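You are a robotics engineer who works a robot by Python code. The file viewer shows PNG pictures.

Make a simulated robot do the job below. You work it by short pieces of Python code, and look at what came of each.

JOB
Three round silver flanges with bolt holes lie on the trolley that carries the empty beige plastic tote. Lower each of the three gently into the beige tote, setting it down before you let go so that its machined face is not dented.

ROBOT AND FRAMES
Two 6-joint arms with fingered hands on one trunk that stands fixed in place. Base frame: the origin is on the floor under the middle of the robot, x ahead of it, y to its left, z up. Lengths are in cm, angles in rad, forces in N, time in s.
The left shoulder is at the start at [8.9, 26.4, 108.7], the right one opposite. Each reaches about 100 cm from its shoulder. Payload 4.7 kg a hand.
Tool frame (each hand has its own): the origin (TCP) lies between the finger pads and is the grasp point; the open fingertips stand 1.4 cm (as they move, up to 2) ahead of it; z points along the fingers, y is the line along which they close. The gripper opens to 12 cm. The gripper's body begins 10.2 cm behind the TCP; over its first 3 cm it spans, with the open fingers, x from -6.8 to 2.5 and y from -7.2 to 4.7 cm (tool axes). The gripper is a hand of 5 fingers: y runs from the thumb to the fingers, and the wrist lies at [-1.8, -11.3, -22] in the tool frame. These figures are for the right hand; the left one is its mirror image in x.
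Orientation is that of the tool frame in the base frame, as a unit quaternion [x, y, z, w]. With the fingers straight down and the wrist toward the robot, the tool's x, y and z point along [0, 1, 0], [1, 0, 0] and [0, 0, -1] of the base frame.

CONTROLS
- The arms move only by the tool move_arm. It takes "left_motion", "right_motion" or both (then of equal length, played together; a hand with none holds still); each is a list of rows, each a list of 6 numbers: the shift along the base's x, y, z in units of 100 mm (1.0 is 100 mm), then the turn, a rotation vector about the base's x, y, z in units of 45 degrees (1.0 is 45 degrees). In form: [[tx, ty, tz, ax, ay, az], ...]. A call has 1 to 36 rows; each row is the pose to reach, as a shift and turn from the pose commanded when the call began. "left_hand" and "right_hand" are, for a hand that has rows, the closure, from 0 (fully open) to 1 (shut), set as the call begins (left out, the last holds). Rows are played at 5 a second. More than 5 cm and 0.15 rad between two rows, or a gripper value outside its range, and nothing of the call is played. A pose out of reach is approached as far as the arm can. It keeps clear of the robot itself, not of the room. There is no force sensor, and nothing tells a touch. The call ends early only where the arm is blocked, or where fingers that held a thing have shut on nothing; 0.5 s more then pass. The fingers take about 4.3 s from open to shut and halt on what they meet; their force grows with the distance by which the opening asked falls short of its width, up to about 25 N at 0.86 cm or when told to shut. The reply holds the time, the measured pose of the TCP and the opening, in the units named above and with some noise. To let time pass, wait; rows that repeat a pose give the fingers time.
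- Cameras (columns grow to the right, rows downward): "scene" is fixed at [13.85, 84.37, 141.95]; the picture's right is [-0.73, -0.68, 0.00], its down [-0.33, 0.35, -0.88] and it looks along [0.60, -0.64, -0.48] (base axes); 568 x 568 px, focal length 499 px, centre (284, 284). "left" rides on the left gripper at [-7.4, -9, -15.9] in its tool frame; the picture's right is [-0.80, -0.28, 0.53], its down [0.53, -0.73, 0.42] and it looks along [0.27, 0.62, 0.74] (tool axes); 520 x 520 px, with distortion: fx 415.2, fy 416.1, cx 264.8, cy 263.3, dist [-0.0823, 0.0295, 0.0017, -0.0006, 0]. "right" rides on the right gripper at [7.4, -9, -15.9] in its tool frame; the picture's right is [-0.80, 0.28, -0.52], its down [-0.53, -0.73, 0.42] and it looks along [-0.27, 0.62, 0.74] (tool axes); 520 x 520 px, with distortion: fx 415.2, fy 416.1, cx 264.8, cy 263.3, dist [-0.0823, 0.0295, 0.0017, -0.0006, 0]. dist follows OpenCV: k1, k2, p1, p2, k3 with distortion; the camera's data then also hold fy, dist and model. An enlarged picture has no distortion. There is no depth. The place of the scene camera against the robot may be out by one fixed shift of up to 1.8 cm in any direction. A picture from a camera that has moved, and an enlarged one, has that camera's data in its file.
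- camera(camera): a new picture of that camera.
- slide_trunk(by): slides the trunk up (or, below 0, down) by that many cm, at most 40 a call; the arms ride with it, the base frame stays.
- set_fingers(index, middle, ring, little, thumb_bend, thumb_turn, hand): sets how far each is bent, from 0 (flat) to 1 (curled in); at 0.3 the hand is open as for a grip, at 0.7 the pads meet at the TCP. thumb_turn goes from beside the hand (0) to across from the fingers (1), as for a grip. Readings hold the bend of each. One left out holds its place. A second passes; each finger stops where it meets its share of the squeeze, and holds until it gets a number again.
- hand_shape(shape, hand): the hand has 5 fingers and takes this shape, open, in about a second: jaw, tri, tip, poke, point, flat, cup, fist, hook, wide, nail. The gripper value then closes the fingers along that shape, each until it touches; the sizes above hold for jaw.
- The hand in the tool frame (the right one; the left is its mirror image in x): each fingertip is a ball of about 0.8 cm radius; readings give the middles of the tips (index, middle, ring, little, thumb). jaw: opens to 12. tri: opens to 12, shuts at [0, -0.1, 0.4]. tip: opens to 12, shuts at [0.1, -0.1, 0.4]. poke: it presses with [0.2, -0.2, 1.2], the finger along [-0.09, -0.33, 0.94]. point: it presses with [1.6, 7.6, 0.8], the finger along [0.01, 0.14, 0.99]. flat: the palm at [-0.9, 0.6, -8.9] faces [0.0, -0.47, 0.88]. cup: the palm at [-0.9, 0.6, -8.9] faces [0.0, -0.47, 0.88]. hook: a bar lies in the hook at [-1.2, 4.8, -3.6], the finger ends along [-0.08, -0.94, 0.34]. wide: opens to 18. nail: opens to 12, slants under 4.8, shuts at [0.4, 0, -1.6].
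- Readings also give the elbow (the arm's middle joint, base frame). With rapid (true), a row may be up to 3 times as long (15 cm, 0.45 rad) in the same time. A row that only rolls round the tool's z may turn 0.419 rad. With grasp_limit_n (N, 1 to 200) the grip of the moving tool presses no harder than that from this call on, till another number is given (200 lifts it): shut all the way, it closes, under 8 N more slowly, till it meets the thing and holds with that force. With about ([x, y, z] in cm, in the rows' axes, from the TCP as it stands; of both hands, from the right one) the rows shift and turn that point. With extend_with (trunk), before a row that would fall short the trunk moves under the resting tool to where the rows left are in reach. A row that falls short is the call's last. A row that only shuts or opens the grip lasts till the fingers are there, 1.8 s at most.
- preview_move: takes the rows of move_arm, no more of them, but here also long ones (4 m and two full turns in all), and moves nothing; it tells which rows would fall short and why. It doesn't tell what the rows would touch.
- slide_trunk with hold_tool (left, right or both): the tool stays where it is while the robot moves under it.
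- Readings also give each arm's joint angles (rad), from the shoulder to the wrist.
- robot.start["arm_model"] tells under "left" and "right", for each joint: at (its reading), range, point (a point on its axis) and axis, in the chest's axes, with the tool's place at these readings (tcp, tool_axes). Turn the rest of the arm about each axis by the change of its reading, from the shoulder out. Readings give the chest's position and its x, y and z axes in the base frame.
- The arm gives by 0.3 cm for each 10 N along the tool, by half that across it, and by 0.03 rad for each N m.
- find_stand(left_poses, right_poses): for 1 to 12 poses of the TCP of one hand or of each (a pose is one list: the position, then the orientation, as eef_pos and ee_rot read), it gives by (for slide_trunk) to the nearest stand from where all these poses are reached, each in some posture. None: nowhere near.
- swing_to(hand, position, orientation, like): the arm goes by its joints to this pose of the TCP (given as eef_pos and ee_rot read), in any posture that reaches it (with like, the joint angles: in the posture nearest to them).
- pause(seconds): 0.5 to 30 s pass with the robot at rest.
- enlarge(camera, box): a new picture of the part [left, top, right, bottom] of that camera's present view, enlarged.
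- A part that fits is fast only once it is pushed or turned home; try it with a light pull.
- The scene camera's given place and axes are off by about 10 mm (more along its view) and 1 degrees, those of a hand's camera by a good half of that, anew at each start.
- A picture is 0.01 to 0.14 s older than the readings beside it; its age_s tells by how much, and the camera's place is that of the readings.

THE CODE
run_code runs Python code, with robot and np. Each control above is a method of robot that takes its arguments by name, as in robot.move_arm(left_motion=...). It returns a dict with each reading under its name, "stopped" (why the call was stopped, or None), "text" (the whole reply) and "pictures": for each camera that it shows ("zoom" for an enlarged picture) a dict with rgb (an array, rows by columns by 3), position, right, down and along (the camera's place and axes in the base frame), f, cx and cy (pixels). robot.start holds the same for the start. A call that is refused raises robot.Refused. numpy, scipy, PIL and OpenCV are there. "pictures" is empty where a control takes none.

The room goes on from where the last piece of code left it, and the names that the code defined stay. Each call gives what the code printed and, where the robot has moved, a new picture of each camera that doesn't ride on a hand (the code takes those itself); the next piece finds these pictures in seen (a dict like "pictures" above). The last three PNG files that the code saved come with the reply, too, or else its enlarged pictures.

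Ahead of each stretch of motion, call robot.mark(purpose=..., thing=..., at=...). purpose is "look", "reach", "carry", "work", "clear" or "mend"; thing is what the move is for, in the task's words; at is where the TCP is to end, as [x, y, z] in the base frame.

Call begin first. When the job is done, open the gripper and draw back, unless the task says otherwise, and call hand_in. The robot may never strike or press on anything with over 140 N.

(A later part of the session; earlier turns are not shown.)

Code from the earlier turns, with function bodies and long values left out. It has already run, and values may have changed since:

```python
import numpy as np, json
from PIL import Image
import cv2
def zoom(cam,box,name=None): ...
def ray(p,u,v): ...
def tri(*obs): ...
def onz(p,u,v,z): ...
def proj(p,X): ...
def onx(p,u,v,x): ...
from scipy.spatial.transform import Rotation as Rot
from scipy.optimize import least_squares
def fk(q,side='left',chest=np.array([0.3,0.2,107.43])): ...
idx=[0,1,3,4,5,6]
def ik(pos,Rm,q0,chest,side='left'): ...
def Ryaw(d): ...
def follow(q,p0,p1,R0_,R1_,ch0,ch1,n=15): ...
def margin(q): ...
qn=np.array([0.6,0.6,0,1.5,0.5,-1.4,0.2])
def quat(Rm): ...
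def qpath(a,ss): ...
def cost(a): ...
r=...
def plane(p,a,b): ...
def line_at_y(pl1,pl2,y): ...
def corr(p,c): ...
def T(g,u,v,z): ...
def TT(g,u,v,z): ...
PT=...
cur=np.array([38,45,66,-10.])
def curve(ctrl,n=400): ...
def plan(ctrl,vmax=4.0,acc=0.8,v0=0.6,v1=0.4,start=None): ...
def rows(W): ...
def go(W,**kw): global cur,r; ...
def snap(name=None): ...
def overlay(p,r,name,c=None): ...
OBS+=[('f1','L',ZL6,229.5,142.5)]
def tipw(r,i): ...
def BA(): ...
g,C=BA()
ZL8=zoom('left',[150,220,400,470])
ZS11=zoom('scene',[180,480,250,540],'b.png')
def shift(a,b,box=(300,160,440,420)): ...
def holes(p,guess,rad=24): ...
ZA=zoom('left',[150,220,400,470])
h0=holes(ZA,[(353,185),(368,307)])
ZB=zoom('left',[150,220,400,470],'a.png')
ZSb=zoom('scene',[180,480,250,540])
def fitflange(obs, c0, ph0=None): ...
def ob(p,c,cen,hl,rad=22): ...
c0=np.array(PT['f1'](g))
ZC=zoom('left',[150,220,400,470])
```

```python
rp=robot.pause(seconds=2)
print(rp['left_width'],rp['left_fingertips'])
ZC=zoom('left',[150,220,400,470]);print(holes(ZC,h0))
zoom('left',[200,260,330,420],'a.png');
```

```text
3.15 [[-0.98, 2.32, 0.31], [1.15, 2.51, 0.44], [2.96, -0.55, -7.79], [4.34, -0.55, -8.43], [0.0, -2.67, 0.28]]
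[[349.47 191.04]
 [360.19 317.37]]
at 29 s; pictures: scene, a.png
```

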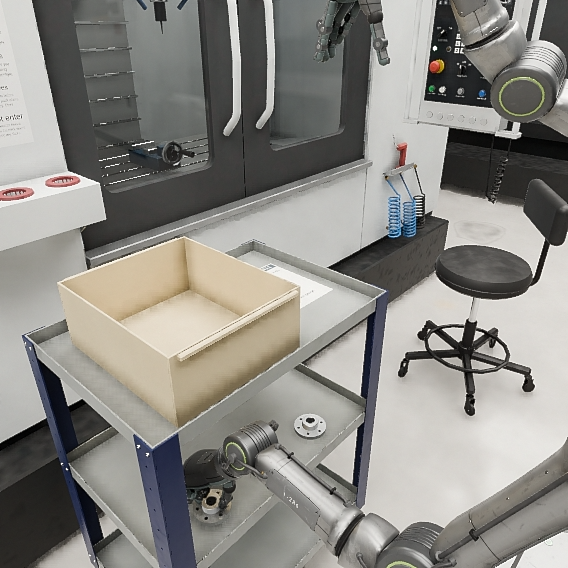

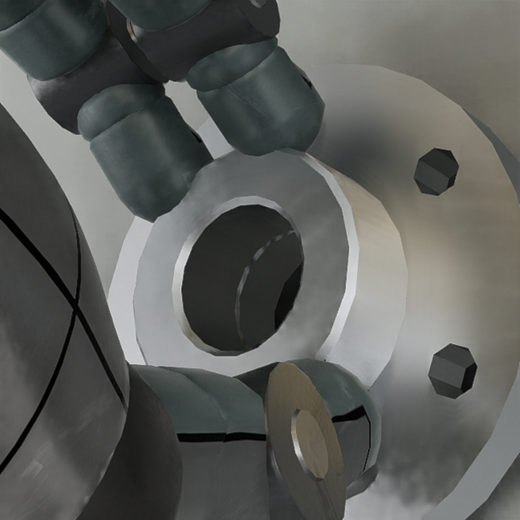

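```python
for k in range(2):
    rp=robot.pause(seconds=1.5)
    print(rp['left_width'],[rp['left_fingertips'][i] for i in (0,1,4)])
    ZC=zoom('left',[150,220,400,470]);print(holes(ZC,h0).ravel())
zoom('left',[200,260,330,420],'a.png');
```

```text
3.11 [[-1.09, 2.35, 0.37], [1.08, 2.48, 0.51], [0.0, -2.67, 0.28]]
[350.91 192.38 359.26 320.99]
3.11 [[-1.09, 2.35, 0.37], [1.08, 2.48, 0.51], [0.0, -2.67, 0.28]]
[351.09 192.42 359.48 320.6 ]
at 32 s; pictures: scene, a.png
```

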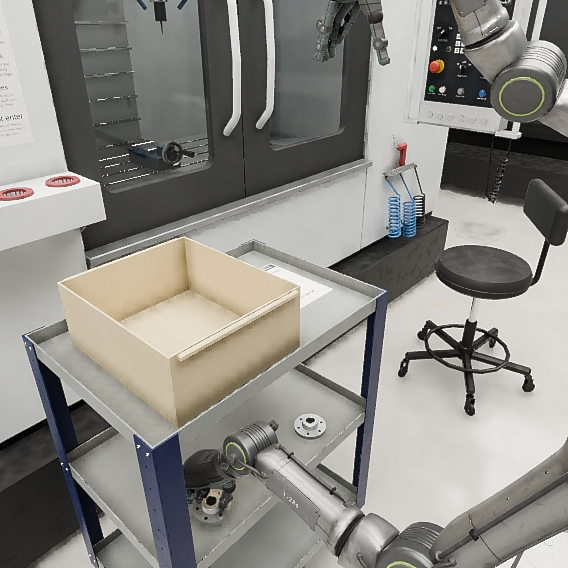

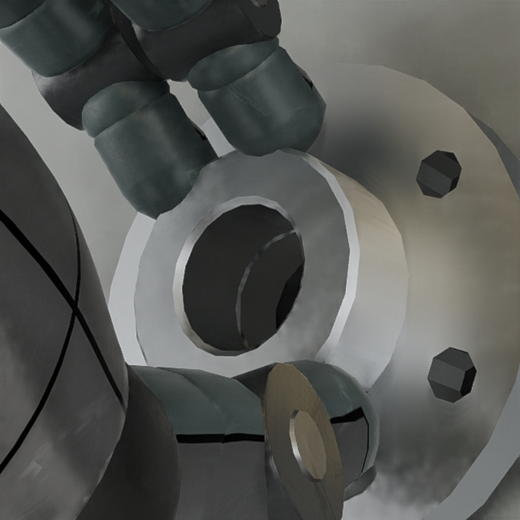

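```python
robot.mark(purpose='mend',thing='left flange',at=[72.0,44.15,51.0])
go([cur+[0,0,-dz,0] for dz in (0.3,0.55,0.7,0.8)])
go([cur.copy()],left_hand=0.62)
go([cur+[0,0.1,-0.15,0],cur+[0,0.2,-0.3,0]])
go([cur.copy()],left_hand=1.0)
r4=r
ZA=zoom('left',[150,220,400,470],'a.png')
ZS11=zoom('scene',[180,480,250,540],'b.png')
print([tipw(r,i) for i in (0,1,4)])
```

```text
rows 4 stopped None cmd [72.   43.97 51.3  15.  ] pos [71.87, 43.95, 51.37] [0.609, 0.793, -0.001, -0.001] w 3.13 t 32.7
 tips [[-1.09, 2.35, 0.37], [0.97, 2.38, 0.39], [0.0, -2.67, 0.28]] bend [0.61, 0.6, 1.0, 1.0, 0.59, 1.0] chest [0.53, 0.18, 107.92]
rows 1 stopped None cmd [72.   43.97 51.3  15.  ] pos [72.03, 44.04, 51.26] [0.609, 0.793, -0.001, 0.0] w 4.55 t 34.4
 tips [[-1.03, 3.05, 0.47], [1.01, 3.11, 0.56], [0.05, -3.32, 0.33]] bend [0.55, 0.55, 0.96, 0.98, 0.54, 1.0] chest [0.53, 0.19, 107.92]
rows 2 stopped None cmd [72.   44.17 51.   15.  ] pos [72.15, 44.16, 50.91] [0.609, 0.793, -0.002, -0.001] w 4.51 t 35.1
 tips [[-1.07, 3.12, 0.5], [1.01, 3.11, 0.56], [0.05, -3.32, 0.33]] bend [0.55, 0.55, 0.95, 0.96, 0.54, 1.0] chest [0.53, 0.19, 107.92]
rows 1 stopped None cmd [72.   44.17 51.   15.  ] pos [72.15, 44.17, 50.88] [0.609, 0.793, -0.001, 0.0] w 3.07 t 36.6
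 tips [[-0.96, 2.16, 0.45], [1.07, 2.49, 0.37], [0.03, -2.72, 0.3]] bend [0.6, 0.6, 0.99, 1.0, 0.58, 1.0] chest [0.54, 0.2, 107.92]
[array([74.48, 43.8 , 50.43]), array([74.28, 45.85, 50.5 ]), array([69.51, 43.5 , 50.58])]
at 37 s; pictures: scene, a.png, b.png
```

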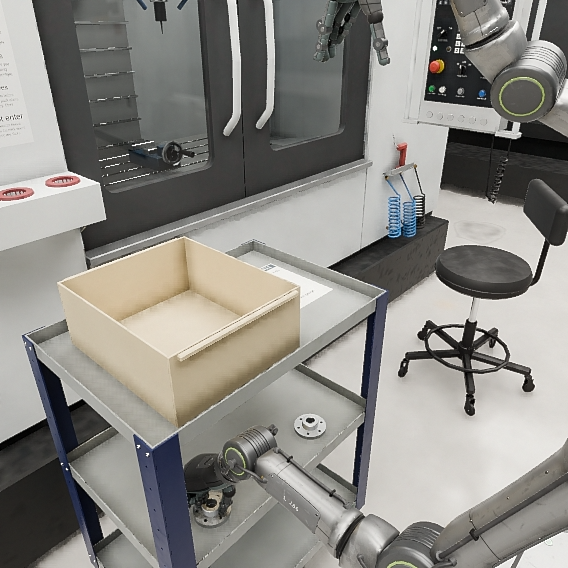

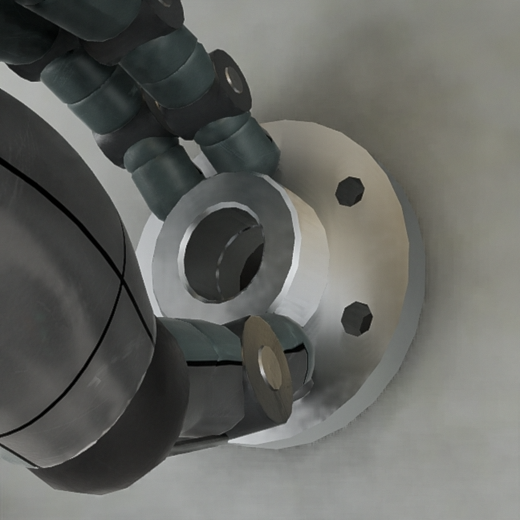

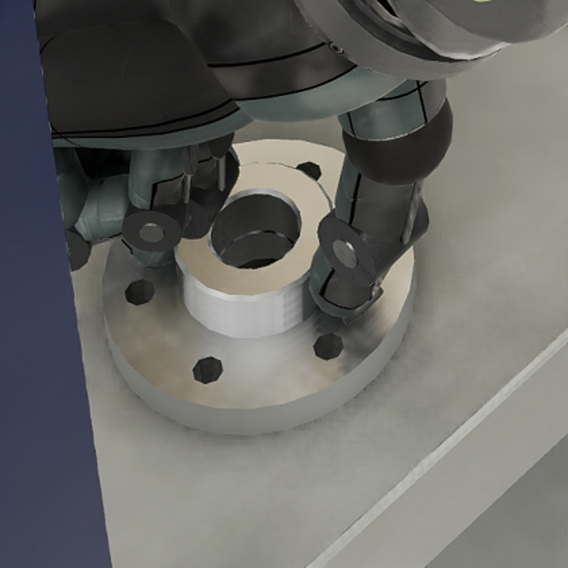

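```python
def check(W,held=True):
    q=np.array(r['left_joint angles']);ch=np.array([0.4,0.2,107.45]);m=9;cw=99;chd=99
    # boxes in x,z: mid rim, top tray, tote front wall with lip, tote back wall
    B=[(63.7,64.1,48,51.8),(63.7,107,81.7,82.6),(63.7,64.1,81.7,85.4),(65.2,67.2,82,96.3),(101.1,103,82,96.3)]
    def dist(X): return min(np.hypot(max(b[0]-X[0],0,X[0]-b[1]),max(b[2]-X[2],0,X[2]-b[3])) for b in B)
    H=[[0,7,-4],[0,7,-8],[6,5,-8],[0,4,-13],[0,-6.5,-1.5],[0,-7.5,-8],[-7.4,-9,-13.5],[-7.4,-12,-14],[0,5.2,1.3],[0,-5.3,1.3]]
    if held: H+=[[0,4,2.3],[0,-4,2.3],[4,0,2.3],[-4,0,2.3]]
    worst=None
    for w in W:
        q,e=ik(w[:3],Ryaw(w[3]),q,ch);p,R,pts,ax=fk(q,'left',ch);m=min(m,margin(q)-e)
        cw=min(cw,min(dist(pts[5]+s*ax[5]) for s in (-5,5)))
        for h in H:
            d=dist(p+R@h)
            if d<chd: chd=d;worst=(w.round(1),h)
    print('n',len(W),'joint margin %.2f wrist axis dist %.1f hand dist %.1f'%(m,cw,chd),worst)
def carry_path(tx,ty,tyaw):
    x,y,z,a=cur
    f=lambda s:y+(ty-y)*s
    return plan([[x,y,z+2.6,a],[x-2,y,z+5.2,a],[61,f(0.03),57.5,a],[52,f(.3),65,a+(-22-a)*.4],[51,f(.8),84,-22],[53,f(1),102,-24],[66,ty,104.5,-24],[tx-4,ty,103,tyaw],[tx,ty,96,tyaw],[tx,ty,87.2,tyaw]],vmax=4.4,acc=0.6,v0=0.4,v1=0.5)
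W=carry_path(91,38,-15);check(W);print(W)
print(robot.preview_move(left_motion=rows(W[:36]))['text'])
```

```text
n 32 joint margin 0.08 wrist axis dist 6.0 hand dist 1.9 (array([68.8, 44.1, 55.9, 15. ]), [0, -4, 2.3])
[[ 71.97  44.17  51.69  15.  ]
 [ 71.75  44.17  52.95  15.  ]
 [ 70.83  44.16  54.56  15.  ]
 [ 68.78  44.14  55.86  15.  ]
 [ 65.88  44.06  56.78  14.79]
 [ 62.49  43.87  57.88  13.57]
 [ 59.08  43.5   59.63  10.61]
 [ 56.29  43.01  62.02   6.46]
 [ 54.26  42.45  64.89   1.91]
 [ 52.92  41.87  68.12  -2.68]
 [ 52.13  41.28  71.6   -7.09]
 [ 51.68  40.7   75.25 -11.2 ]
 [ 51.49  40.15  79.06 -14.91]
 [ 51.48  39.64  83.02 -18.08]
 [ 51.65  39.18  87.14 -20.5 ]
 [ 52.08  38.79  91.36 -22.16]
 [ 53.    38.46  95.56 -23.17]
 [ 54.87  38.2   99.46 -23.67]
 [ 58.21  38.05 102.18 -23.84]
 [ 62.37  38.01 103.41 -23.51]
 [ 66.68  38.   103.81 -22.67]
 [ 70.98  38.   103.84 -21.4 ]
 [ 75.25  38.   103.6  -19.91]
 [ 79.48  38.   103.   -18.32]
 [ 83.6   38.   101.87 -16.81]
 [ 87.25  38.    99.8  -15.67]
 [ 89.47  38.    96.84 -15.18]
 [ 90.43  38.    93.86 -15.04]
 [ 90.82  38.    91.33 -15.01]
 [ 90.95  38.    89.37 -15.  ]
 [ 90.99  38.    88.01 -15.  ]
 [ 91.    38.    87.2  -15.  ]]
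every row is in reach
left fingertips at the last pose, as now bent (base frame): [[92.9, 36.5, 86.7], [93.6, 38.4, 86.8], [91.0, 41.0, 94.5], [91.2, 42.3, 95.2], [88.4, 38.7, 86.9]]
at 37 s; pictures: scene
```

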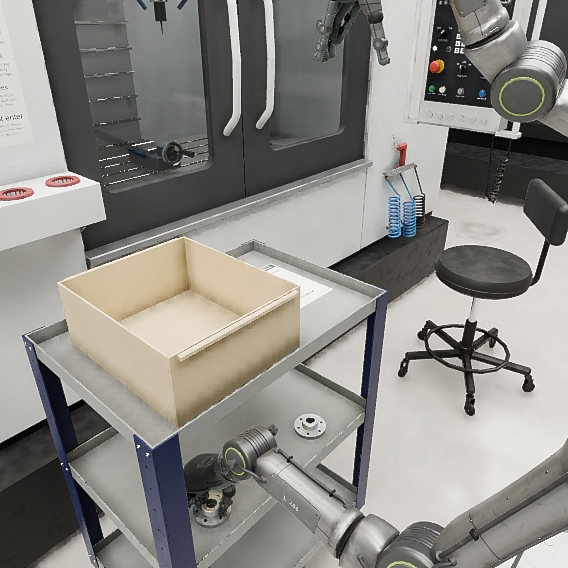

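```python
def fore(P,yaw,dz=0):
    ch=np.array([0.4,0.2,107.45+dz]);q,e=ik(np.array(P,float),Ryaw(yaw),qn,ch);p,R,pts,ax=fk(q,'left',ch)
    a=pts[5];d=ax[4];S=[a+d*t for t in np.linspace(0,30,61)]
    ds=[np.hypot(X[0]-66.9,X[2]-96.2) for X in S];i=int(np.argmin(ds))
    print(P,yaw,dz,'e%.1f'%e,'forearm axis dist %.1f at %.1f'%(ds[i],i/2),'el',pts[3].round(0),'wr',pts[5].round(0),'cam',(p+R@[-7.4,-9,-15.9]).round(1),q[idx])
for P in ([91,38,84.8],[88,38,84.8],[81,43,84.8],[81,32,84.8],[78.5,43,84.8],[78.5,32,84.8]):
    for yaw in (-5,-20): fore(P,yaw)
ZS12=zoom('scene',[200,400,420,568]);im=ZS12['rgb'].copy()
p,R,pts,ax=fk(r['left_joint angles'],'left',np.array([0.4,0.2,107.45]));qq=corr(ZS12,C['S'])
for t in (0,5,10,15,20,25):
    X=pts[5]+ax[4]*t;uv=proj(qq,X);cv2.circle(im,tuple(int(k) for k in uv),int(4*qq['f']/((X-qq['position'])@qq['along'])),(255,0,0),1)
Image.fromarray(im).save('a.png')
```

```text
[91, 38, 84.8] -5 0 e0.0 forearm axis dist 5.1 at 16.0 el [49. 38. 97.] wr [ 80.  41. 107.] cam [ 81.4  31.4 100.7] [ 1.14  0.49  0.78  0.48 -1.31 -0.11]
[91, 38, 84.8] -20 0 e0.0 forearm axis dist 6.2 at 16.5 el [ 49.  39. 100.] wr [ 81.  44. 107.] cam [ 80.   34.1 100.7] [ 1.2   0.52  0.6   0.67 -1.28 -0.46]
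[88, 38, 84.8] -5 0 e0.0 forearm axis dist 4.7 at 14.0 el [47. 40. 94.] wr [ 77.  41. 107.] cam [ 78.4  31.4 100.7] [ 1.04  0.51  1.    0.49 -1.42 -0.05]
[88, 38, 84.8] -20 0 e0.0 forearm axis dist 5.1 at 14.5 el [47. 41. 96.] wr [ 78.  44. 107.] cam [ 77.   34.1 100.7] [ 1.08  0.54  0.88  0.68 -1.39 -0.35]
[81, 43, 84.8] -5 0 e0.0 forearm axis dist 6.9 at 8.5 el [42. 47. 90.] wr [ 70.  46. 107.] cam [ 71.4  36.4 100.7] [ 0.87  0.64  1.3   0.62 -1.54  0.02]
[81, 43, 84.8] -20 0 e0.0 forearm axis dist 6.8 at 9.0 el [42. 48. 92.] wr [ 71.  49. 107.] cam [ 70.   39.1 100.7] [ 0.89  0.67  1.2   0.81 -1.51 -0.26]
[81, 32, 84.8] -5 0 e0.0 forearm axis dist 5.9 at 9.5 el [44. 40. 88.] wr [ 70.  35. 107.] cam [ 71.4  25.4 100.7] [ 0.89  0.45  1.42  0.44 -1.65  0.12]
[81, 32, 84.8] -20 0 e0.0 forearm axis dist 5.7 at 10.0 el [44. 41. 89.] wr [ 71.  38. 107.] cam [ 70.   28.1 100.7] [ 0.91  0.49  1.35  0.64 -1.6  -0.12]
[78.5, 43, 84.8] -5 0 e0.0 forearm axis dist 8.1 at 7.0 el [40. 48. 89.] wr [ 67.  46. 107.] cam [ 68.9  36.4 100.7] [ 0.82  0.66  1.42  0.65 -1.58  0.06]
[78.5, 43, 84.8] -20 0 e0.0 forearm axis dist 7.8 at 7.5 el [40. 49. 90.] wr [ 68.  49. 107.] cam [ 67.5  39.1 100.7] [ 0.84  0.69  1.32  0.84 -1.55 -0.21]
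[78.5, 32, 84.8] -5 0 e0.0 forearm axis dist 7.2 at 8.0 el [43. 40. 86.] wr [ 67.  35. 107.] cam [ 68.9  25.4 100.7] [ 0.85  0.46  1.53  0.45 -1.7   0.15]
[78.5, 32, 84.8] -20 0 e0.0 forearm axis dist 6.8 at 8.5 el [43. 42. 87.] wr [ 68.  38. 107.] cam [ 67.5  28.1 100.7] [ 0.86  0.51  1.46  0.66 -1.65 -0.08]
at 37 s; pictures: a.png
```

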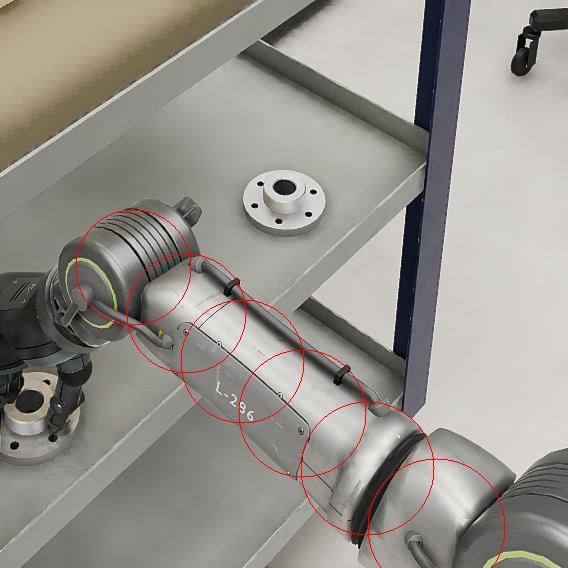

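```python
def fore2(P,yaw,dz=0):
    ch=np.array([0.4,0.2,107.45+dz]);q,e=ik(np.array(P,float),Ryaw(yaw),qn,ch);p,R,pts,ax=fk(q,'left',ch)
    S=[pts[5]+ax[4]*t for t in np.linspace(0,30,61)]
    d=min(min(np.hypot(X[0]-66.7,X[2]-96.2),np.hypot(X[0]-65.4,X[2]-95.6)) for X in S)
    return '%4.1f(q4 %.2f%s)'%(d,q[3],'!' if e>.05 else '')
for dz in (0,7):
    print('dz',dz,'yaws 0,-15,-30,-45')
    for P in ([93,42,84.8],[93,33,84.8],[91,38,84.8],[90,43,84.8],[80,44,84.8],[80,38,84.8],[80,32,84.8]):
        print(P,[fore2(P,y,dz) for y in (0,-15,-30,-45)])
```

```text
dz 0 yaws 0,-15,-30,-45
[93, 42, 84.8] [' 6.8(q4 0.50)', ' 9.6(q4 0.17!)', ' 9.5(q4 0.17!)', ' 9.6(q4 0.17!)']
[93, 33, 84.8] [' 4.9(q4 0.70)', ' 6.1(q4 0.56)', ' 9.6(q4 0.17!)', ' 9.5(q4 0.17!)']
[91, 38, 84.8] [' 4.8(q4 0.81)', ' 5.6(q4 0.68)', ' 8.2(q4 0.34)', ' 9.6(q4 0.17!)']
[90, 43, 84.8] [' 5.3(q4 0.80)', ' 6.2(q4 0.64)', ' 9.7(q4 0.17!)', ' 9.7(q4 0.17!)']
[80, 44, 84.8] [' 7.1(q4 1.36)', ' 7.0(q4 1.27)', ' 6.8(q4 1.14)', ' 6.6(q4 0.97)']
[80, 38, 84.8] [' 6.4(q4 1.43)', ' 6.3(q4 1.36)', ' 6.1(q4 1.25)', ' 5.7(q4 1.11)']
[80, 32, 84.8] [' 5.8(q4 1.48)', ' 5.7(q4 1.42)', ' 5.4(q4 1.33)', ' 5.0(q4 1.20)']
dz 7 yaws 0,-15,-30,-45
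[93, 42, 84.8] [' 9.3(q4 0.39)', '11.1(q4 0.17!)', '11.1(q4 0.17!)', '11.2(q4 0.17!)']
[93, 33, 84.8] [' 7.1(q4 0.64)', ' 8.5(q4 0.47)', '11.1(q4 0.17!)', '11.2(q4 0.17!)']
[91, 38, 84.8] [' 6.7(q4 0.76)', ' 7.7(q4 0.61)', '11.1(q4 0.17!)', '11.2(q4 0.17!)']
[90, 43, 84.8] [' 7.1(q4 0.74)', ' 8.2(q4 0.57)', '11.1(q4 0.17!)', '11.2(q4 0.17!)']
[80, 44, 84.8] [' 8.1(q4 1.33)', ' 8.1(q4 1.24)', ' 8.0(q4 1.11)', ' 7.8(q4 0.93)']
[80, 38, 84.8] [' 7.5(q4 1.40)', ' 7.5(q4 1.33)', ' 7.3(q4 1.22)', ' 7.1(q4 1.07)']
[80, 32, 84.8] [' 7.0(q4 1.45)', ' 6.9(q4 1.39)', ' 6.7(q4 1.30)', ' 6.4(q4 1.16)']
at 37 s; pictures: none, as the robot has not moved
```

```python
h0=holes(ZA,[(350,191),(357,318)]);print(h0.ravel())
robot.mark(purpose='carry',thing='left flange',at=[91,38,84.9])
x,y,z,a=cur
W=plan([[x,y,z+2.6,a],[x-2,y,z+5.2,a],[62,y-0.5,57.3,a-2],[54,43,58.5,5],[52.5,42.5,63,0]],vmax=3.5,acc=0.5,v0=0.3,v1=0.6)
check(W);go(W)
r=robot.slide_trunk(by=7);cur[2]+=7
print(r['stopped'],r['left_eef_pos'],r['left_width'],r['chest position'],r['time_s'],r['left_fingertips'])
ZB=zoom('left',[150,220,400,470],'a.png');print(holes(ZB,h0).ravel())
```

```text
[349.33 191.27 356.55 318.71]
n 14 joint margin 0.43 wrist axis dist 6.0 hand dist 2.0 (array([68.3, 44. , 56.1, 14.5]), [0, -4, 2.3])
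rows 14 stopped None cmd [52.5 42.5 63.   0. ] pos [52.56, 42.47, 63.08] [0.708, 0.706, -0.002, 0.001] w 3.03 t 40.1
 tips [[-0.96, 2.16, 0.45], [1.07, 2.49, 0.37], [0.03, -2.72, 0.3]] bend [0.61, 0.6, 1.0, 1.0, 0.58, 1.0] chest [0.38, 0.15, 108.01]
None [52.58, 42.49, 70.04] 3.03 [0.48, 0.35, 114.68] 41.7 [[-0.96, 2.16, 0.45], [1.07, 2.49, 0.37], [3.02, -0.55, -7.82], [4.4, -0.72, -8.4], [0.03, -2.72, 0.3]]
[338.73 184.6  358.73 342.75]
at 42 s; pictures: scene, a.png
```

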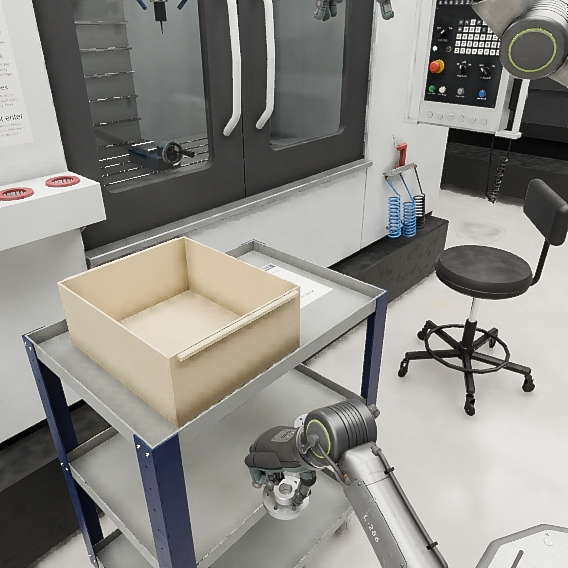

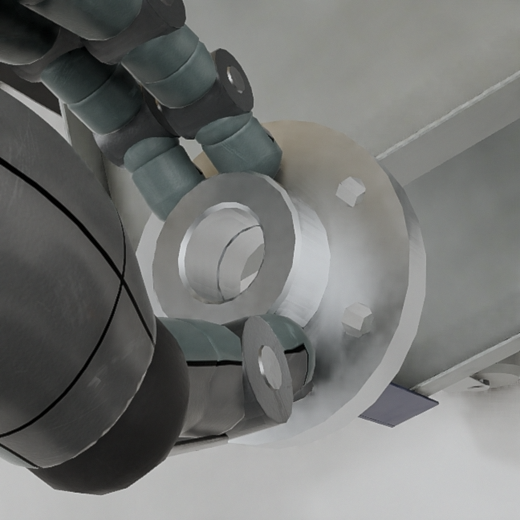

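```python
CH=np.array([0.4,0.2,114.3])
def check(W,held=True):
    q=np.array(r['left_joint angles']);m=9;cw=99;chd=99;cf=99
    B=[(63.7,64.1,48,51.8),(63.7,64.1,81.7,85.4),(63.7,72,81.7,82.3),(65.2,67.2,82,96.3),(101.1,103,82,96.3)]
    def dist(X): return min(np.hypot(max(b[0]-X[0],0,X[0]-b[1]),max(b[2]-X[2],0,X[2]-b[3])) for b in B)
    H=[[0,7,-4],[0,7,-8],[6,5,-8],[0,4,-13],[0,-6.5,-1.5],[0,-7.5,-8],[-7.4,-9,-13.5],[-7.4,-12,-14],[0,5.2,1.3],[0,-5.3,1.3],[1.8,-9.7,-13]]
    if held: H+=[[0,4,2.3],[0,-4,2.3],[4,0,2.3],[-4,0,2.3]]
    for w in W:
        q,e=ik(w[:3],Ryaw(w[3]),q,CH);p,R,pts,ax=fk(q,'left',CH);m=min(m,margin(q)-e)
        cw=min(cw,min(dist(pts[5]+s*ax[5]) for s in (-5,5)))
        cf=min(cf,min(dist(pts[5]+t*ax[4]) for t in range(0,30,2)))
        for h in H:
            d=dist(p+R@h)
            if d<chd: chd=d;worst=(w.round(1),h)
    print('n',len(W),'joint margin %.2f wrist %.1f forearm %.1f hand %.1f'%(m,cw-4.2,cf-4,chd),worst)
    return min(cw-4.2,cf-4,chd),m
W=plan([[52,41,84,-18],[53,38,102,-22],[66,38,104,-22],[87,38,102,-14],[91,38,95,-13],[91,38,86.5,-13]],vmax=4.2,acc=0.5,v0=0.5,v1=0.4)
cl,m=check(W)
assert cl>2 and m>0.03
go(W)
r5=r;L3=snap('a.png')
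ZB=zoom('left',[150,220,400,470],'b.png')
ZS13=zoom('scene',[90,210,290,410],'c.png')
```

```text
n 26 joint margin 0.17 wrist 13.0 forearm 4.1 hand 3.3 (array([ 91. ,  38. ,  86.5, -13. ]), [0, 7, -4])
rows 26 stopped None cmd [ 91.   38.   86.5 -13. ] pos [91.06, 38.04, 86.54] [0.783, 0.622, -0.001, 0.001] w 2.91 t 48.3
 tips [[-1.08, 2.33, 0.51], [1.01, 2.44, 0.53], [0.0, -2.56, 0.31]] bend [0.6, 0.59, 1.0, 1.0, 0.58, 1.0] chest [0.63, 0.16, 114.58]
at 48 s; pictures: scene, a.png, b.png, c.png
```

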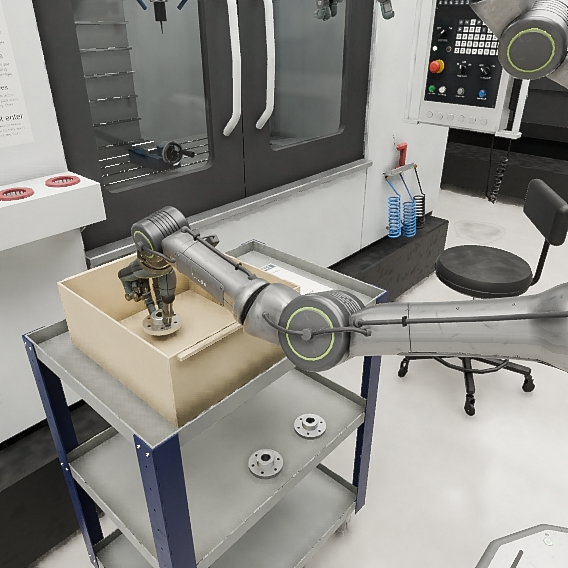

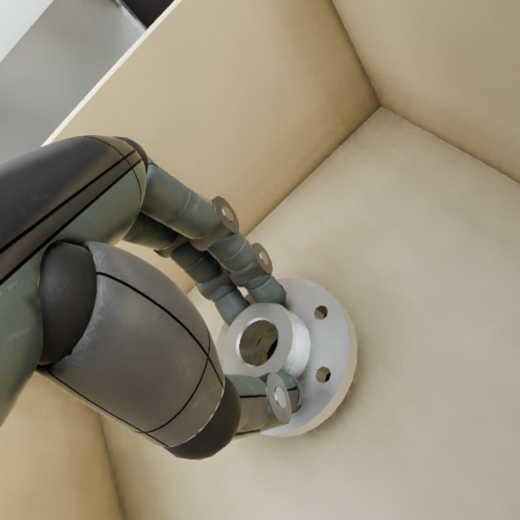

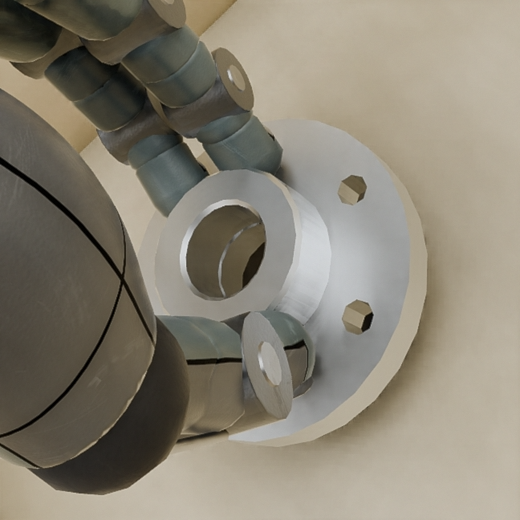

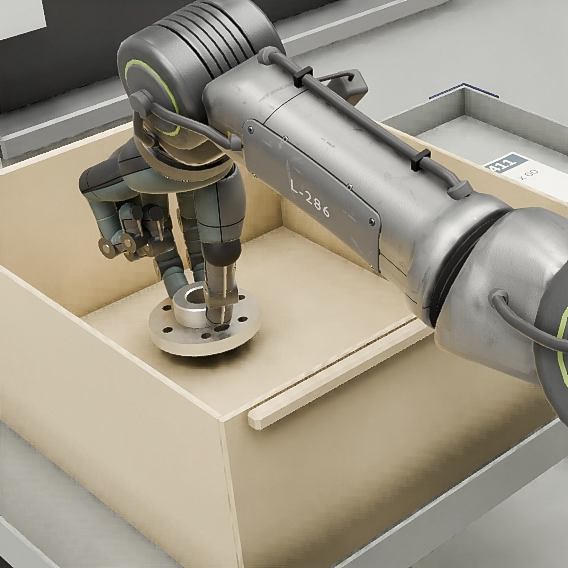

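```python
ZL9=zoom('left',[330,55,430,155],'a.png')
ZS14=zoom('scene',[130,270,210,350],'b.png')
OBS+=[('tfFR','L',L3,381,106)]
g,C=BA()
print(proj(corr(ZL9,C['L']),PT['tfFR'](g)),proj(corr(ZS14,C['S']),PT['tfFR'](g)))
```

```text
x0=63.46(0.19) y0=-3.91(0.24) a=0.00(0.00) W=63.52(0.24) D=43.12(0.20) z1=17.45(0.35) z2=51.86(0.22) z3=85.55(0.23) h=3.58(0.08) tx=66.61(0.19) ty=22.95(0.16) ta=-0.00(0.00) TW=29.96(0.11) TD=34.98(0.16) tz=96.32(0.23) tf=82.81(0.24) zt=82.38(0.25) f1x=71.94(0.13) f1y=43.89(0.13) f2x=71.99(0.18) f2y=27.88(0.16) f3x=71.98(0.19) f3y=11.83(0.19) fz=51.34(0.20) p1x=75.96(0.21) p1y=-0.55(0.21) p2x=75.96(0.21) p2y=14.34(0.19) p3x=97.10(0.22) p3y=14.24(0.20) p4x=97.12(0.23) p4y=-0.63(0.23)
S [-0.56  0.84 -0.5 ] [0.11 0.49 0.3 ]
L [ 0.21  0.13 -0.67] [-0.57 -0.39  0.11]
R [0.34 0.41 1.21] [-0.19  0.01 -0.16]
rms 0.704517990787959 max 4.099425722191315 101
[261.66 271.53] [421.47 138.37]
at 48 s; pictures: a.png, b.png
```

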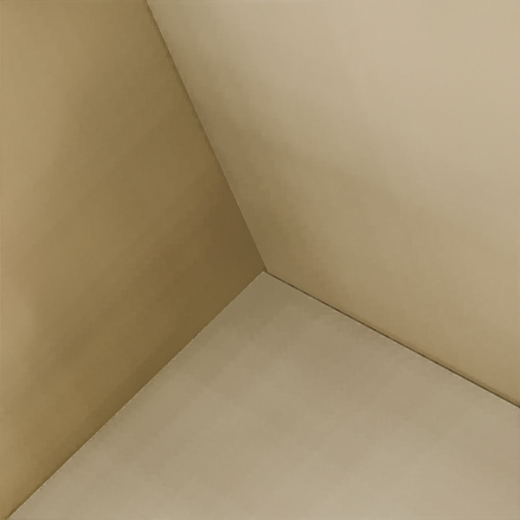

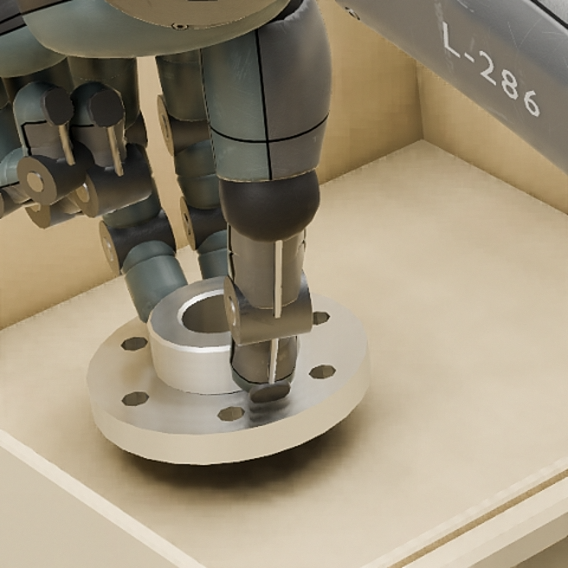

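```python
def lower(zs): return go([np.array([cur[0],cur[1],z,cur[3]]) for z in zs])
hs0=holes(ZS14,[(134,343),(134,398),(231,413),(323,371)],18)
lower([86.2,85.9,85.6,85.35,85.15,85.0,84.88,84.77,84.67])
ZS15=zoom('scene',[130,270,210,350],'a.png')
ZC=zoom('left',[150,220,400,470],'b.png')
qq=corr(ZS14,C['S']);dv=proj(qq,[91,38,84])-proj(qq,[91,38,85]);print('px per cm',dv)
hs1=holes(ZS15,hs0+dv*1.7,18);print(hs1-hs0,((hs1-hs0).mean(0)@dv)/(dv@dv))
```

```text
rows 9 stopped None cmd [ 91.    38.    84.67 -13.  ] pos [91.0, 37.92, 84.88] [0.784, 0.621, -0.001, 0.002] w 2.89 t 50.5
 tips [[-1.08, 2.33, 0.51], [1.01, 2.44, 0.53], [0.0, -2.56, 0.31]] bend [0.6, 0.59, 1.0, 1.0, 0.58, 1.0] chest [0.59, 0.13, 114.59]
px per cm [ 3.97 28.66]
[[ 7.91 42.41]
 [ 7.38 43.58]
 [21.48 41.16]
 [ 6.63 46.06]] 1.533663023278621
at 51 s; pictures: scene, a.png, b.png
```

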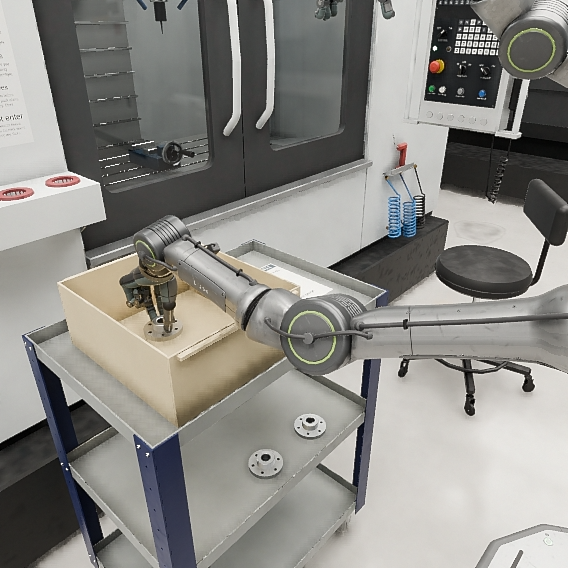

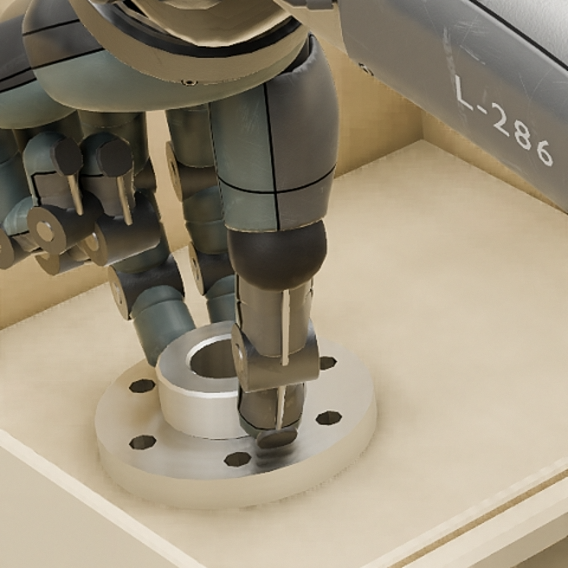

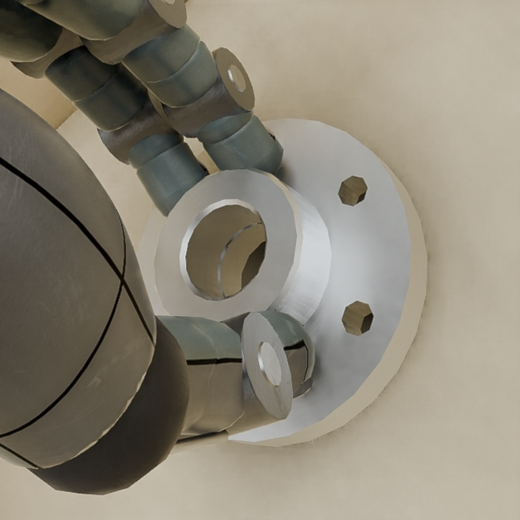

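```python
robot.mark(purpose='clear',thing='left flange',at=[88,38,100])
go([cur.copy()],left_hand=0.53)
ZS16=zoom('scene',[130,270,210,350],'a.png');print('moved on release',(holes(ZS16,hs1,18)-hs1).ravel())
def back_path(fy,fyaw):
    x,y,z,a=cur
    f=lambda s:y+(fy-y)*s
    return plan([[x,y,95,a],[x-4,y,101.5,a-1],[66,max(y,35),103,-22],[53,max(y,35)-1,101,-22],[51,f(.45),84,-22],[51,f(.85),63,(fyaw-22)/2],[59,fy,56.5,fyaw],[66,fy,55.8,fyaw],[70.5,fy,54.3,fyaw]],vmax=4.7,acc=0.9,v0=0.7,v1=0.6)
W=back_path(28.03,0);cl,m=check(W,False)
assert cl>1.2 and m>0.03
robot.mark(purpose='reach',thing='middle flange',at=[72.05,28.03,51.0])
go(W)
r6=r;ZL10=zoom('left',[150,220,400,470],'b.png');L4=snap('c.png')
print(proj(corr(ZL10,C['L']),PT['f2'](g)))
```

```text
rows 1 stopped None cmd [ 91.    38.    84.67 -13.  ] pos [91.1, 37.96, 84.85] [0.783, 0.622, -0.001, 0.001] w 5.74 t 52.4
 tips [[-1.03, 3.67, 0.48], [1.09, 3.6, 0.42], [0.01, -3.82, 0.34]] bend [0.51, 0.52, 0.95, 0.96, 0.5, 1.0] chest [0.6, 0.14, 114.58]
moved on release [  0.13  -0.1    0.03   0.59   9.26  -2.79 -13.71   5.81]
n 27 joint margin 0.18 wrist 2.4 forearm 3.0 hand 1.5 (array([69.5, 28. , 54.6, -0. ]), [0, -5.3, 1.3])
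rows 27 stopped None cmd [70.5  28.03 54.3   0.  ] pos [70.47, 28.0, 54.39] [0.708, 0.706, -0.002, 0.0] w 5.75 t 59.2
 tips [[-1.03, 3.67, 0.48], [1.12, 3.69, 0.44], [0.01, -3.82, 0.34]] bend [0.51, 0.51, 0.95, 0.96, 0.5, 1.0] chest [0.5, 0.18, 114.67]
[278.44 237.21]
at 59 s; pictures: scene, a.png, b.png, c.png
```

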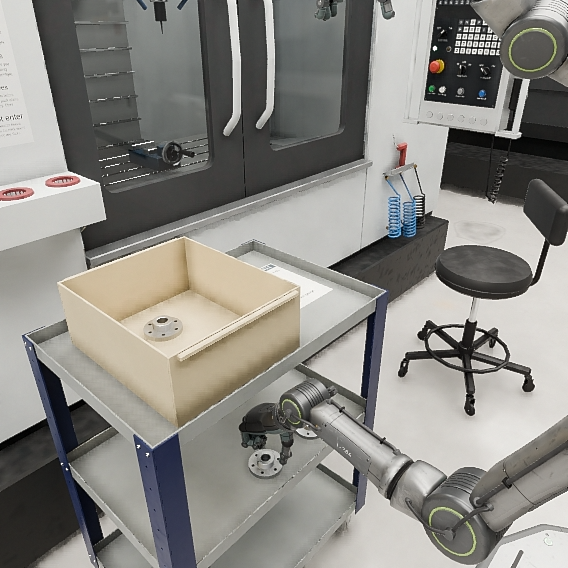

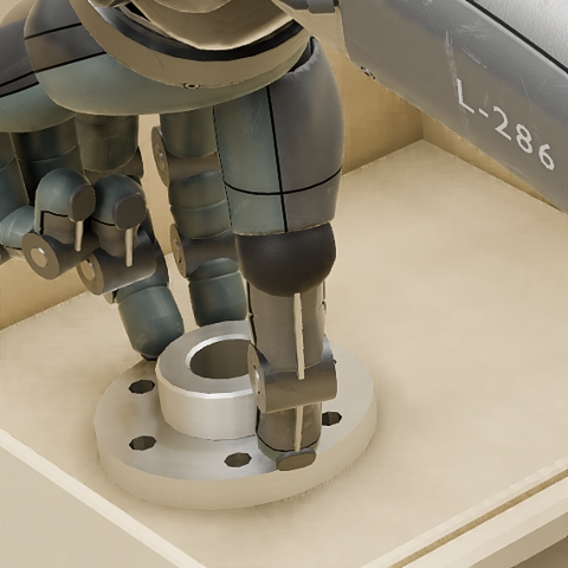

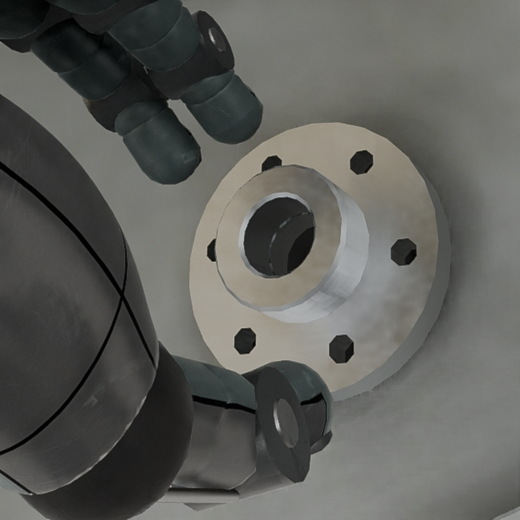

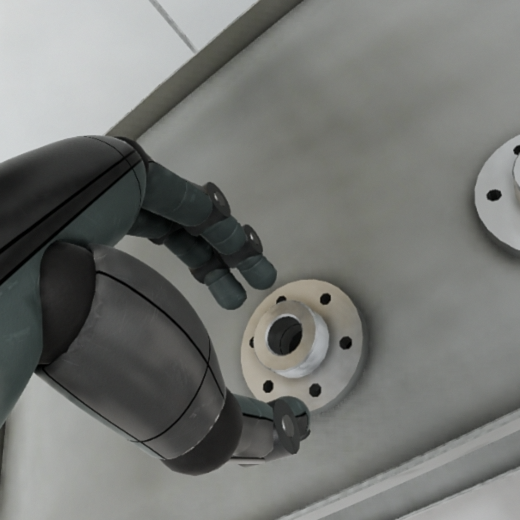

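```python
def Rtool(r): return Rot.from_quat(r['left_ee_rot']).as_matrix()
hub_t=Rtool(r4).T@(onz(corr(ZA,C['L']),224,250,g['fz'])-np.array(r4['left_eef_pos']));print('hub in tool',hub_t)
c=onz(corr(ZL10,C['L']),279,234.5,g['fz']);t=c-Ryaw(cur[3])@hub_t;print(c,t)
assert np.linalg.norm(t[:2]-[72.05,28.03])<0.4
robot.mark(purpose='reach',thing='middle flange',at=[float(t[0]),float(t[1]),51.03])
go(plan([[t[0],t[1],53.6,0],[t[0],t[1],53.0,0],[t[0],t[1],51.03,0]],vmax=1.4,acc=0.3,v0=0.5,v1=0.25))
go([cur.copy()],left_hand=1.0)
r7=r;ZA2=zoom('left',[150,220,400,470],'a.png');zoom('scene',[230,425,300,495],'b.png');
```

```text
hub in tool [ 0.09 -0.34 -0.46]
[72.05 27.84 51.34] [72.39 27.75 50.88]
Traceback (most recent call last):
  File "code36", line 5, in <module>
    assert np.linalg.norm(t[:2]-[72.05,28.03])<0.4
           ^^^^^^^^^^^^^^^^^^^^^^^^^^^^^^^^^^^^^^^
AssertionError
at 59 s; pictures: none, as the robot has not moved
```

```python
t=[72.2,27.85]
robot.mark(purpose='reach',thing='middle flange',at=[t[0],t[1],51.0])
go(plan([[t[0],t[1],53.6,0],[t[0],t[1],53.0,0],[t[0],t[1],51.0,0]],vmax=1.4,acc=0.3,v0=0.5,v1=0.25))
zoom('left',[150,220,400,470],'c.png')
go([cur.copy()],left_hand=1.0)
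r7=r;ZA2=zoom('left',[150,220,400,470],'a.png');zoom('scene',[230,425,300,495],'b.png');
```

```text
rows 6 stopped None cmd [72.2  27.85 51.    0.  ] pos [72.14, 27.8, 51.01] [0.708, 0.706, -0.002, 0.0] w 5.75 t 60.9
 tips [[-1.03, 3.67, 0.48], [1.12, 3.69, 0.44], [0.01, -3.82, 0.34]] bend [0.51, 0.51, 0.95, 0.96, 0.5, 1.0] chest [0.51, 0.18, 114.67]
rows 1 stopped None cmd [72.2  27.85 51.    0.  ] pos [72.12, 27.8, 50.98] [0.708, 0.706, -0.002, 0.0] w 3.1 t 63.0
 tips [[-1.16, 2.25, 0.49], [1.1, 2.42, 0.39], [-0.01, -2.72, 0.29]] bend [0.61, 0.6, 0.99, 1.0, 0.58, 1.0] chest [0.51, 0.18, 114.67]
at 63 s; pictures: scene, c.png, a.png, b.png
```

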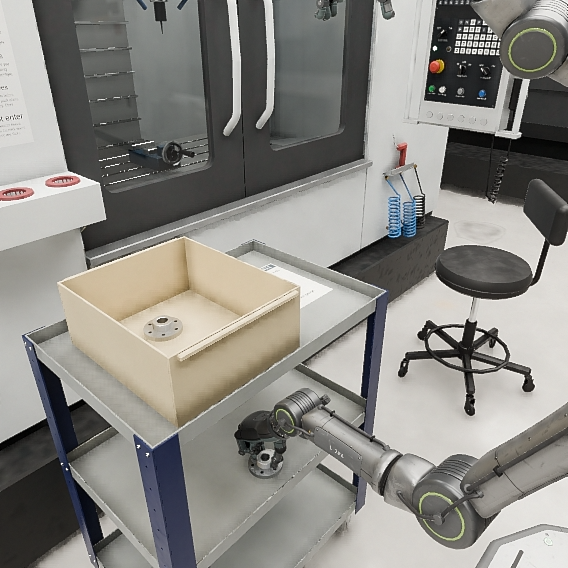

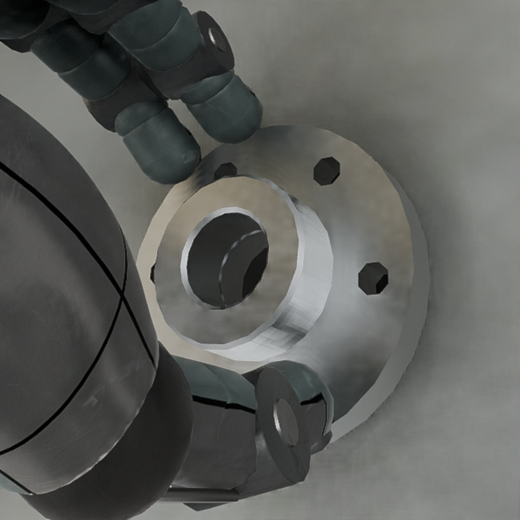

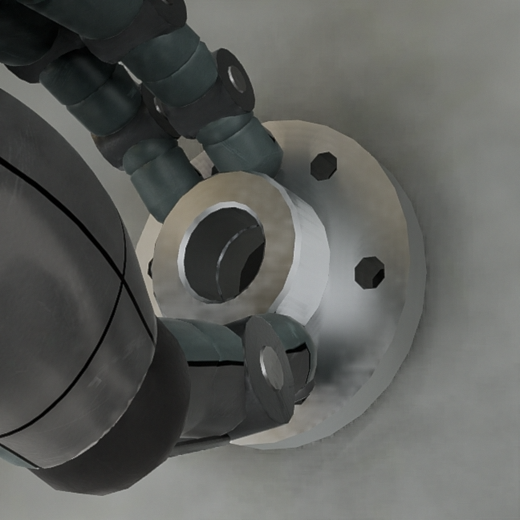

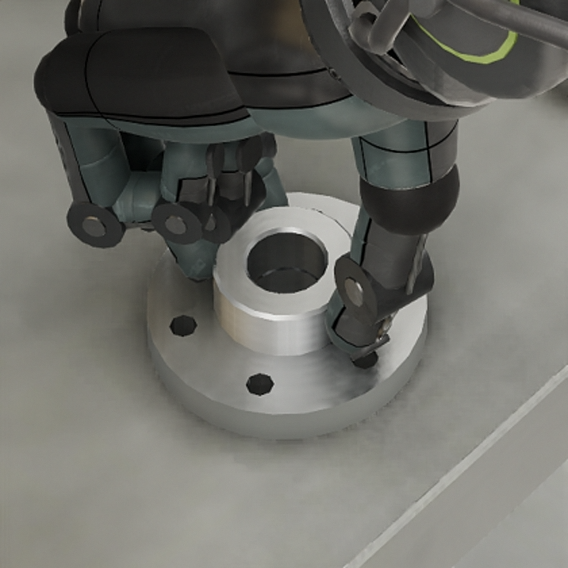

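```python
def carry_path(tx,ty,tyaw):
    x,y,z,a=cur
    f=lambda s:y+(ty-y)*s;ym=max(ty,36)
    return plan([[x,y,z+2.6,a],[x-2,y,z+5.2,a],[61,f(0.05),57.5,a],[52,f(.4),65,a+(-22-a)*.4],[51,f(.9),84,-22],[53,ym,102,-22],[65,ym,104.5,-22],[tx-2,ty,103,tyaw],[tx,ty,96,tyaw],[tx,ty,86.0,tyaw]],vmax=4.3,acc=0.5,v0=0.3,v1=0.4)
W=carry_path(81,42.8,-10);cl,m=check(W)
assert cl>1.2 and m>0.03 and len(W)<=36
robot.mark(purpose='carry',thing='middle flange',at=[81,42.8,84.9])
go(W)
assert r['stopped'] is None and r['left_width']>2.5
lower([85.7,85.45,85.25,85.1,84.97,84.85,84.73])
ZC=zoom('left',[150,220,400,470],'a.png');L5=snap('b.png')
```

```text
n 32 joint margin 0.23 wrist 2.0 forearm 2.6 hand 2.0 (array([72.2, 27.9, 51.5,  0. ]), [0, -6.5, -1.5])
rows 32 stopped None cmd [ 81.   42.8  86.  -10. ] pos [81.14, 42.72, 85.94] [0.767, 0.642, -0.002, -0.002] w 3.03 t 70.4
 tips [[-0.93, 2.15, 0.5], [1.03, 2.35, 0.4], [-0.01, -2.72, 0.29]] bend [0.61, 0.6, 1.0, 1.0, 0.58, 1.0] chest [0.57, 0.19, 114.73]
rows 7 stopped None cmd [ 81.    42.8   84.73 -10.  ] pos [81.03, 42.76, 84.9] [0.767, 0.642, -0.002, -0.002] w 3.03 t 72.0
 tips [[-0.93, 2.15, 0.5], [1.03, 2.35, 0.4], [-0.01, -2.72, 0.29]] bend [0.61, 0.6, 1.0, 1.0, 0.58, 1.0] chest [0.57, 0.18, 114.73]
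at 72 s; pictures: scene, a.png, b.png
```

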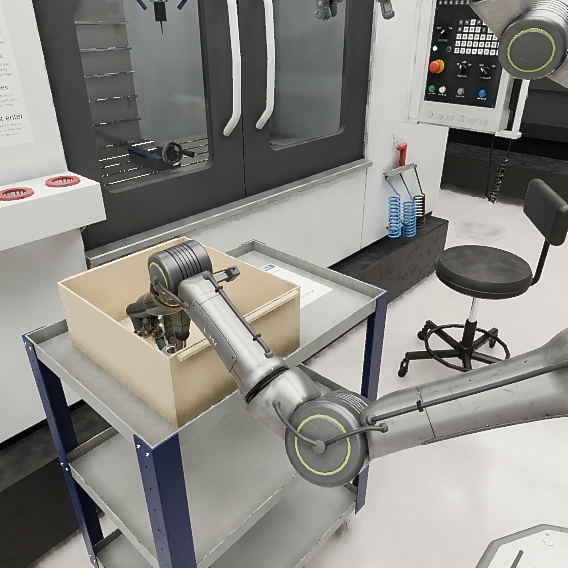

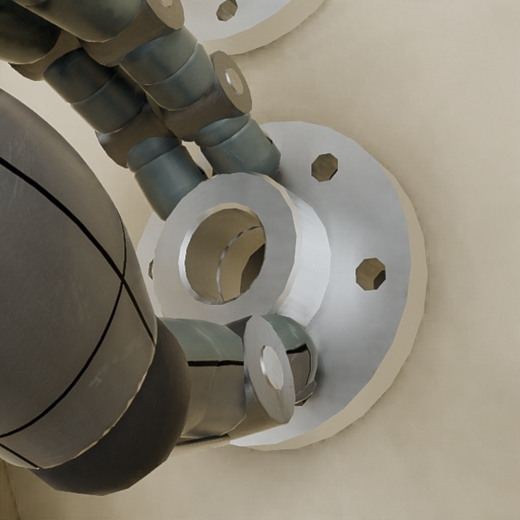

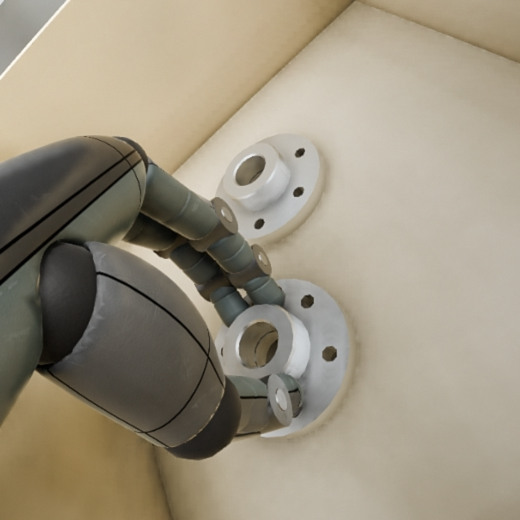

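```python
hb=holes(ZC,[(324,167),(371,274)])
robot.mark(purpose='clear',thing='middle flange',at=[79,42.8,100])
go([cur.copy()],left_hand=0.53)
ZD=zoom('left',[150,220,400,470],'a.png');print('moved on release',(holes(ZD,hb)-hb).ravel())
x,y,z,a=cur;fy=11.85
W=plan([[x,y,95,a],[x-2,y,102,a-2],[65,40,103.5,-20],[53,36,101,-22],[51,27,84,-22],[52,15,63,-20],[59,fy,56.5,-20],[66,fy,55.8,-20],[70.5,fy,54.3,-20]],vmax=4.7,acc=0.9,v0=0.7,v1=0.6)
cl,m=check(W,False)
pv=robot.preview_move(left_motion=rows(W))['text'];print(pv[:200])
assert cl>1.2 and m>0.03 and 'every row' in pv
robot.mark(purpose='reach',thing='right flange',at=[72.1,11.85,51.0])
go(W)
r8=r;ZL11=zoom('left',[150,220,400,470],'b.png')
print(proj(corr(ZL11,C['L']),PT['f3'](g)))
```

```text
rows 1 stopped None cmd [ 81.    42.8   84.73 -10.  ] pos [80.96, 42.76, 84.82] [0.767, 0.642, 0.0, -0.002] w 5.73 t 73.8
 tips [[-1.06, 3.71, 0.49], [0.97, 3.59, 0.41], [0.03, -3.75, 0.26]] bend [0.51, 0.51, 0.95, 0.96, 0.51, 1.0] chest [0.53, 0.17, 114.73]
moved on release [-1.55 -0.13 -2.1   0.61]
n 27 joint margin 0.07 wrist 2.0 forearm 2.3 hand 1.6 (array([ 69.5,  11.9,  54.6, -20. ]), [0, -5.3, 1.3])
left hand would fall short: row 21, 22, 23 (row 21: the arm would meet the robot's body; short by 2.5 cm and 0.0 rad; another posture of the arm reaches the last pose; with extend_with the robot looks
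Traceback (most recent call last):
  File "code39", line 10, in <module>
    assert cl>1.2 and m>0.03 and 'every row' in pv
           ^^^^^^^^^^^^^^^^^^^^^^^^^^^^^^^^^^^^^^^
AssertionError
at 74 s; pictures: scene, a.png
```

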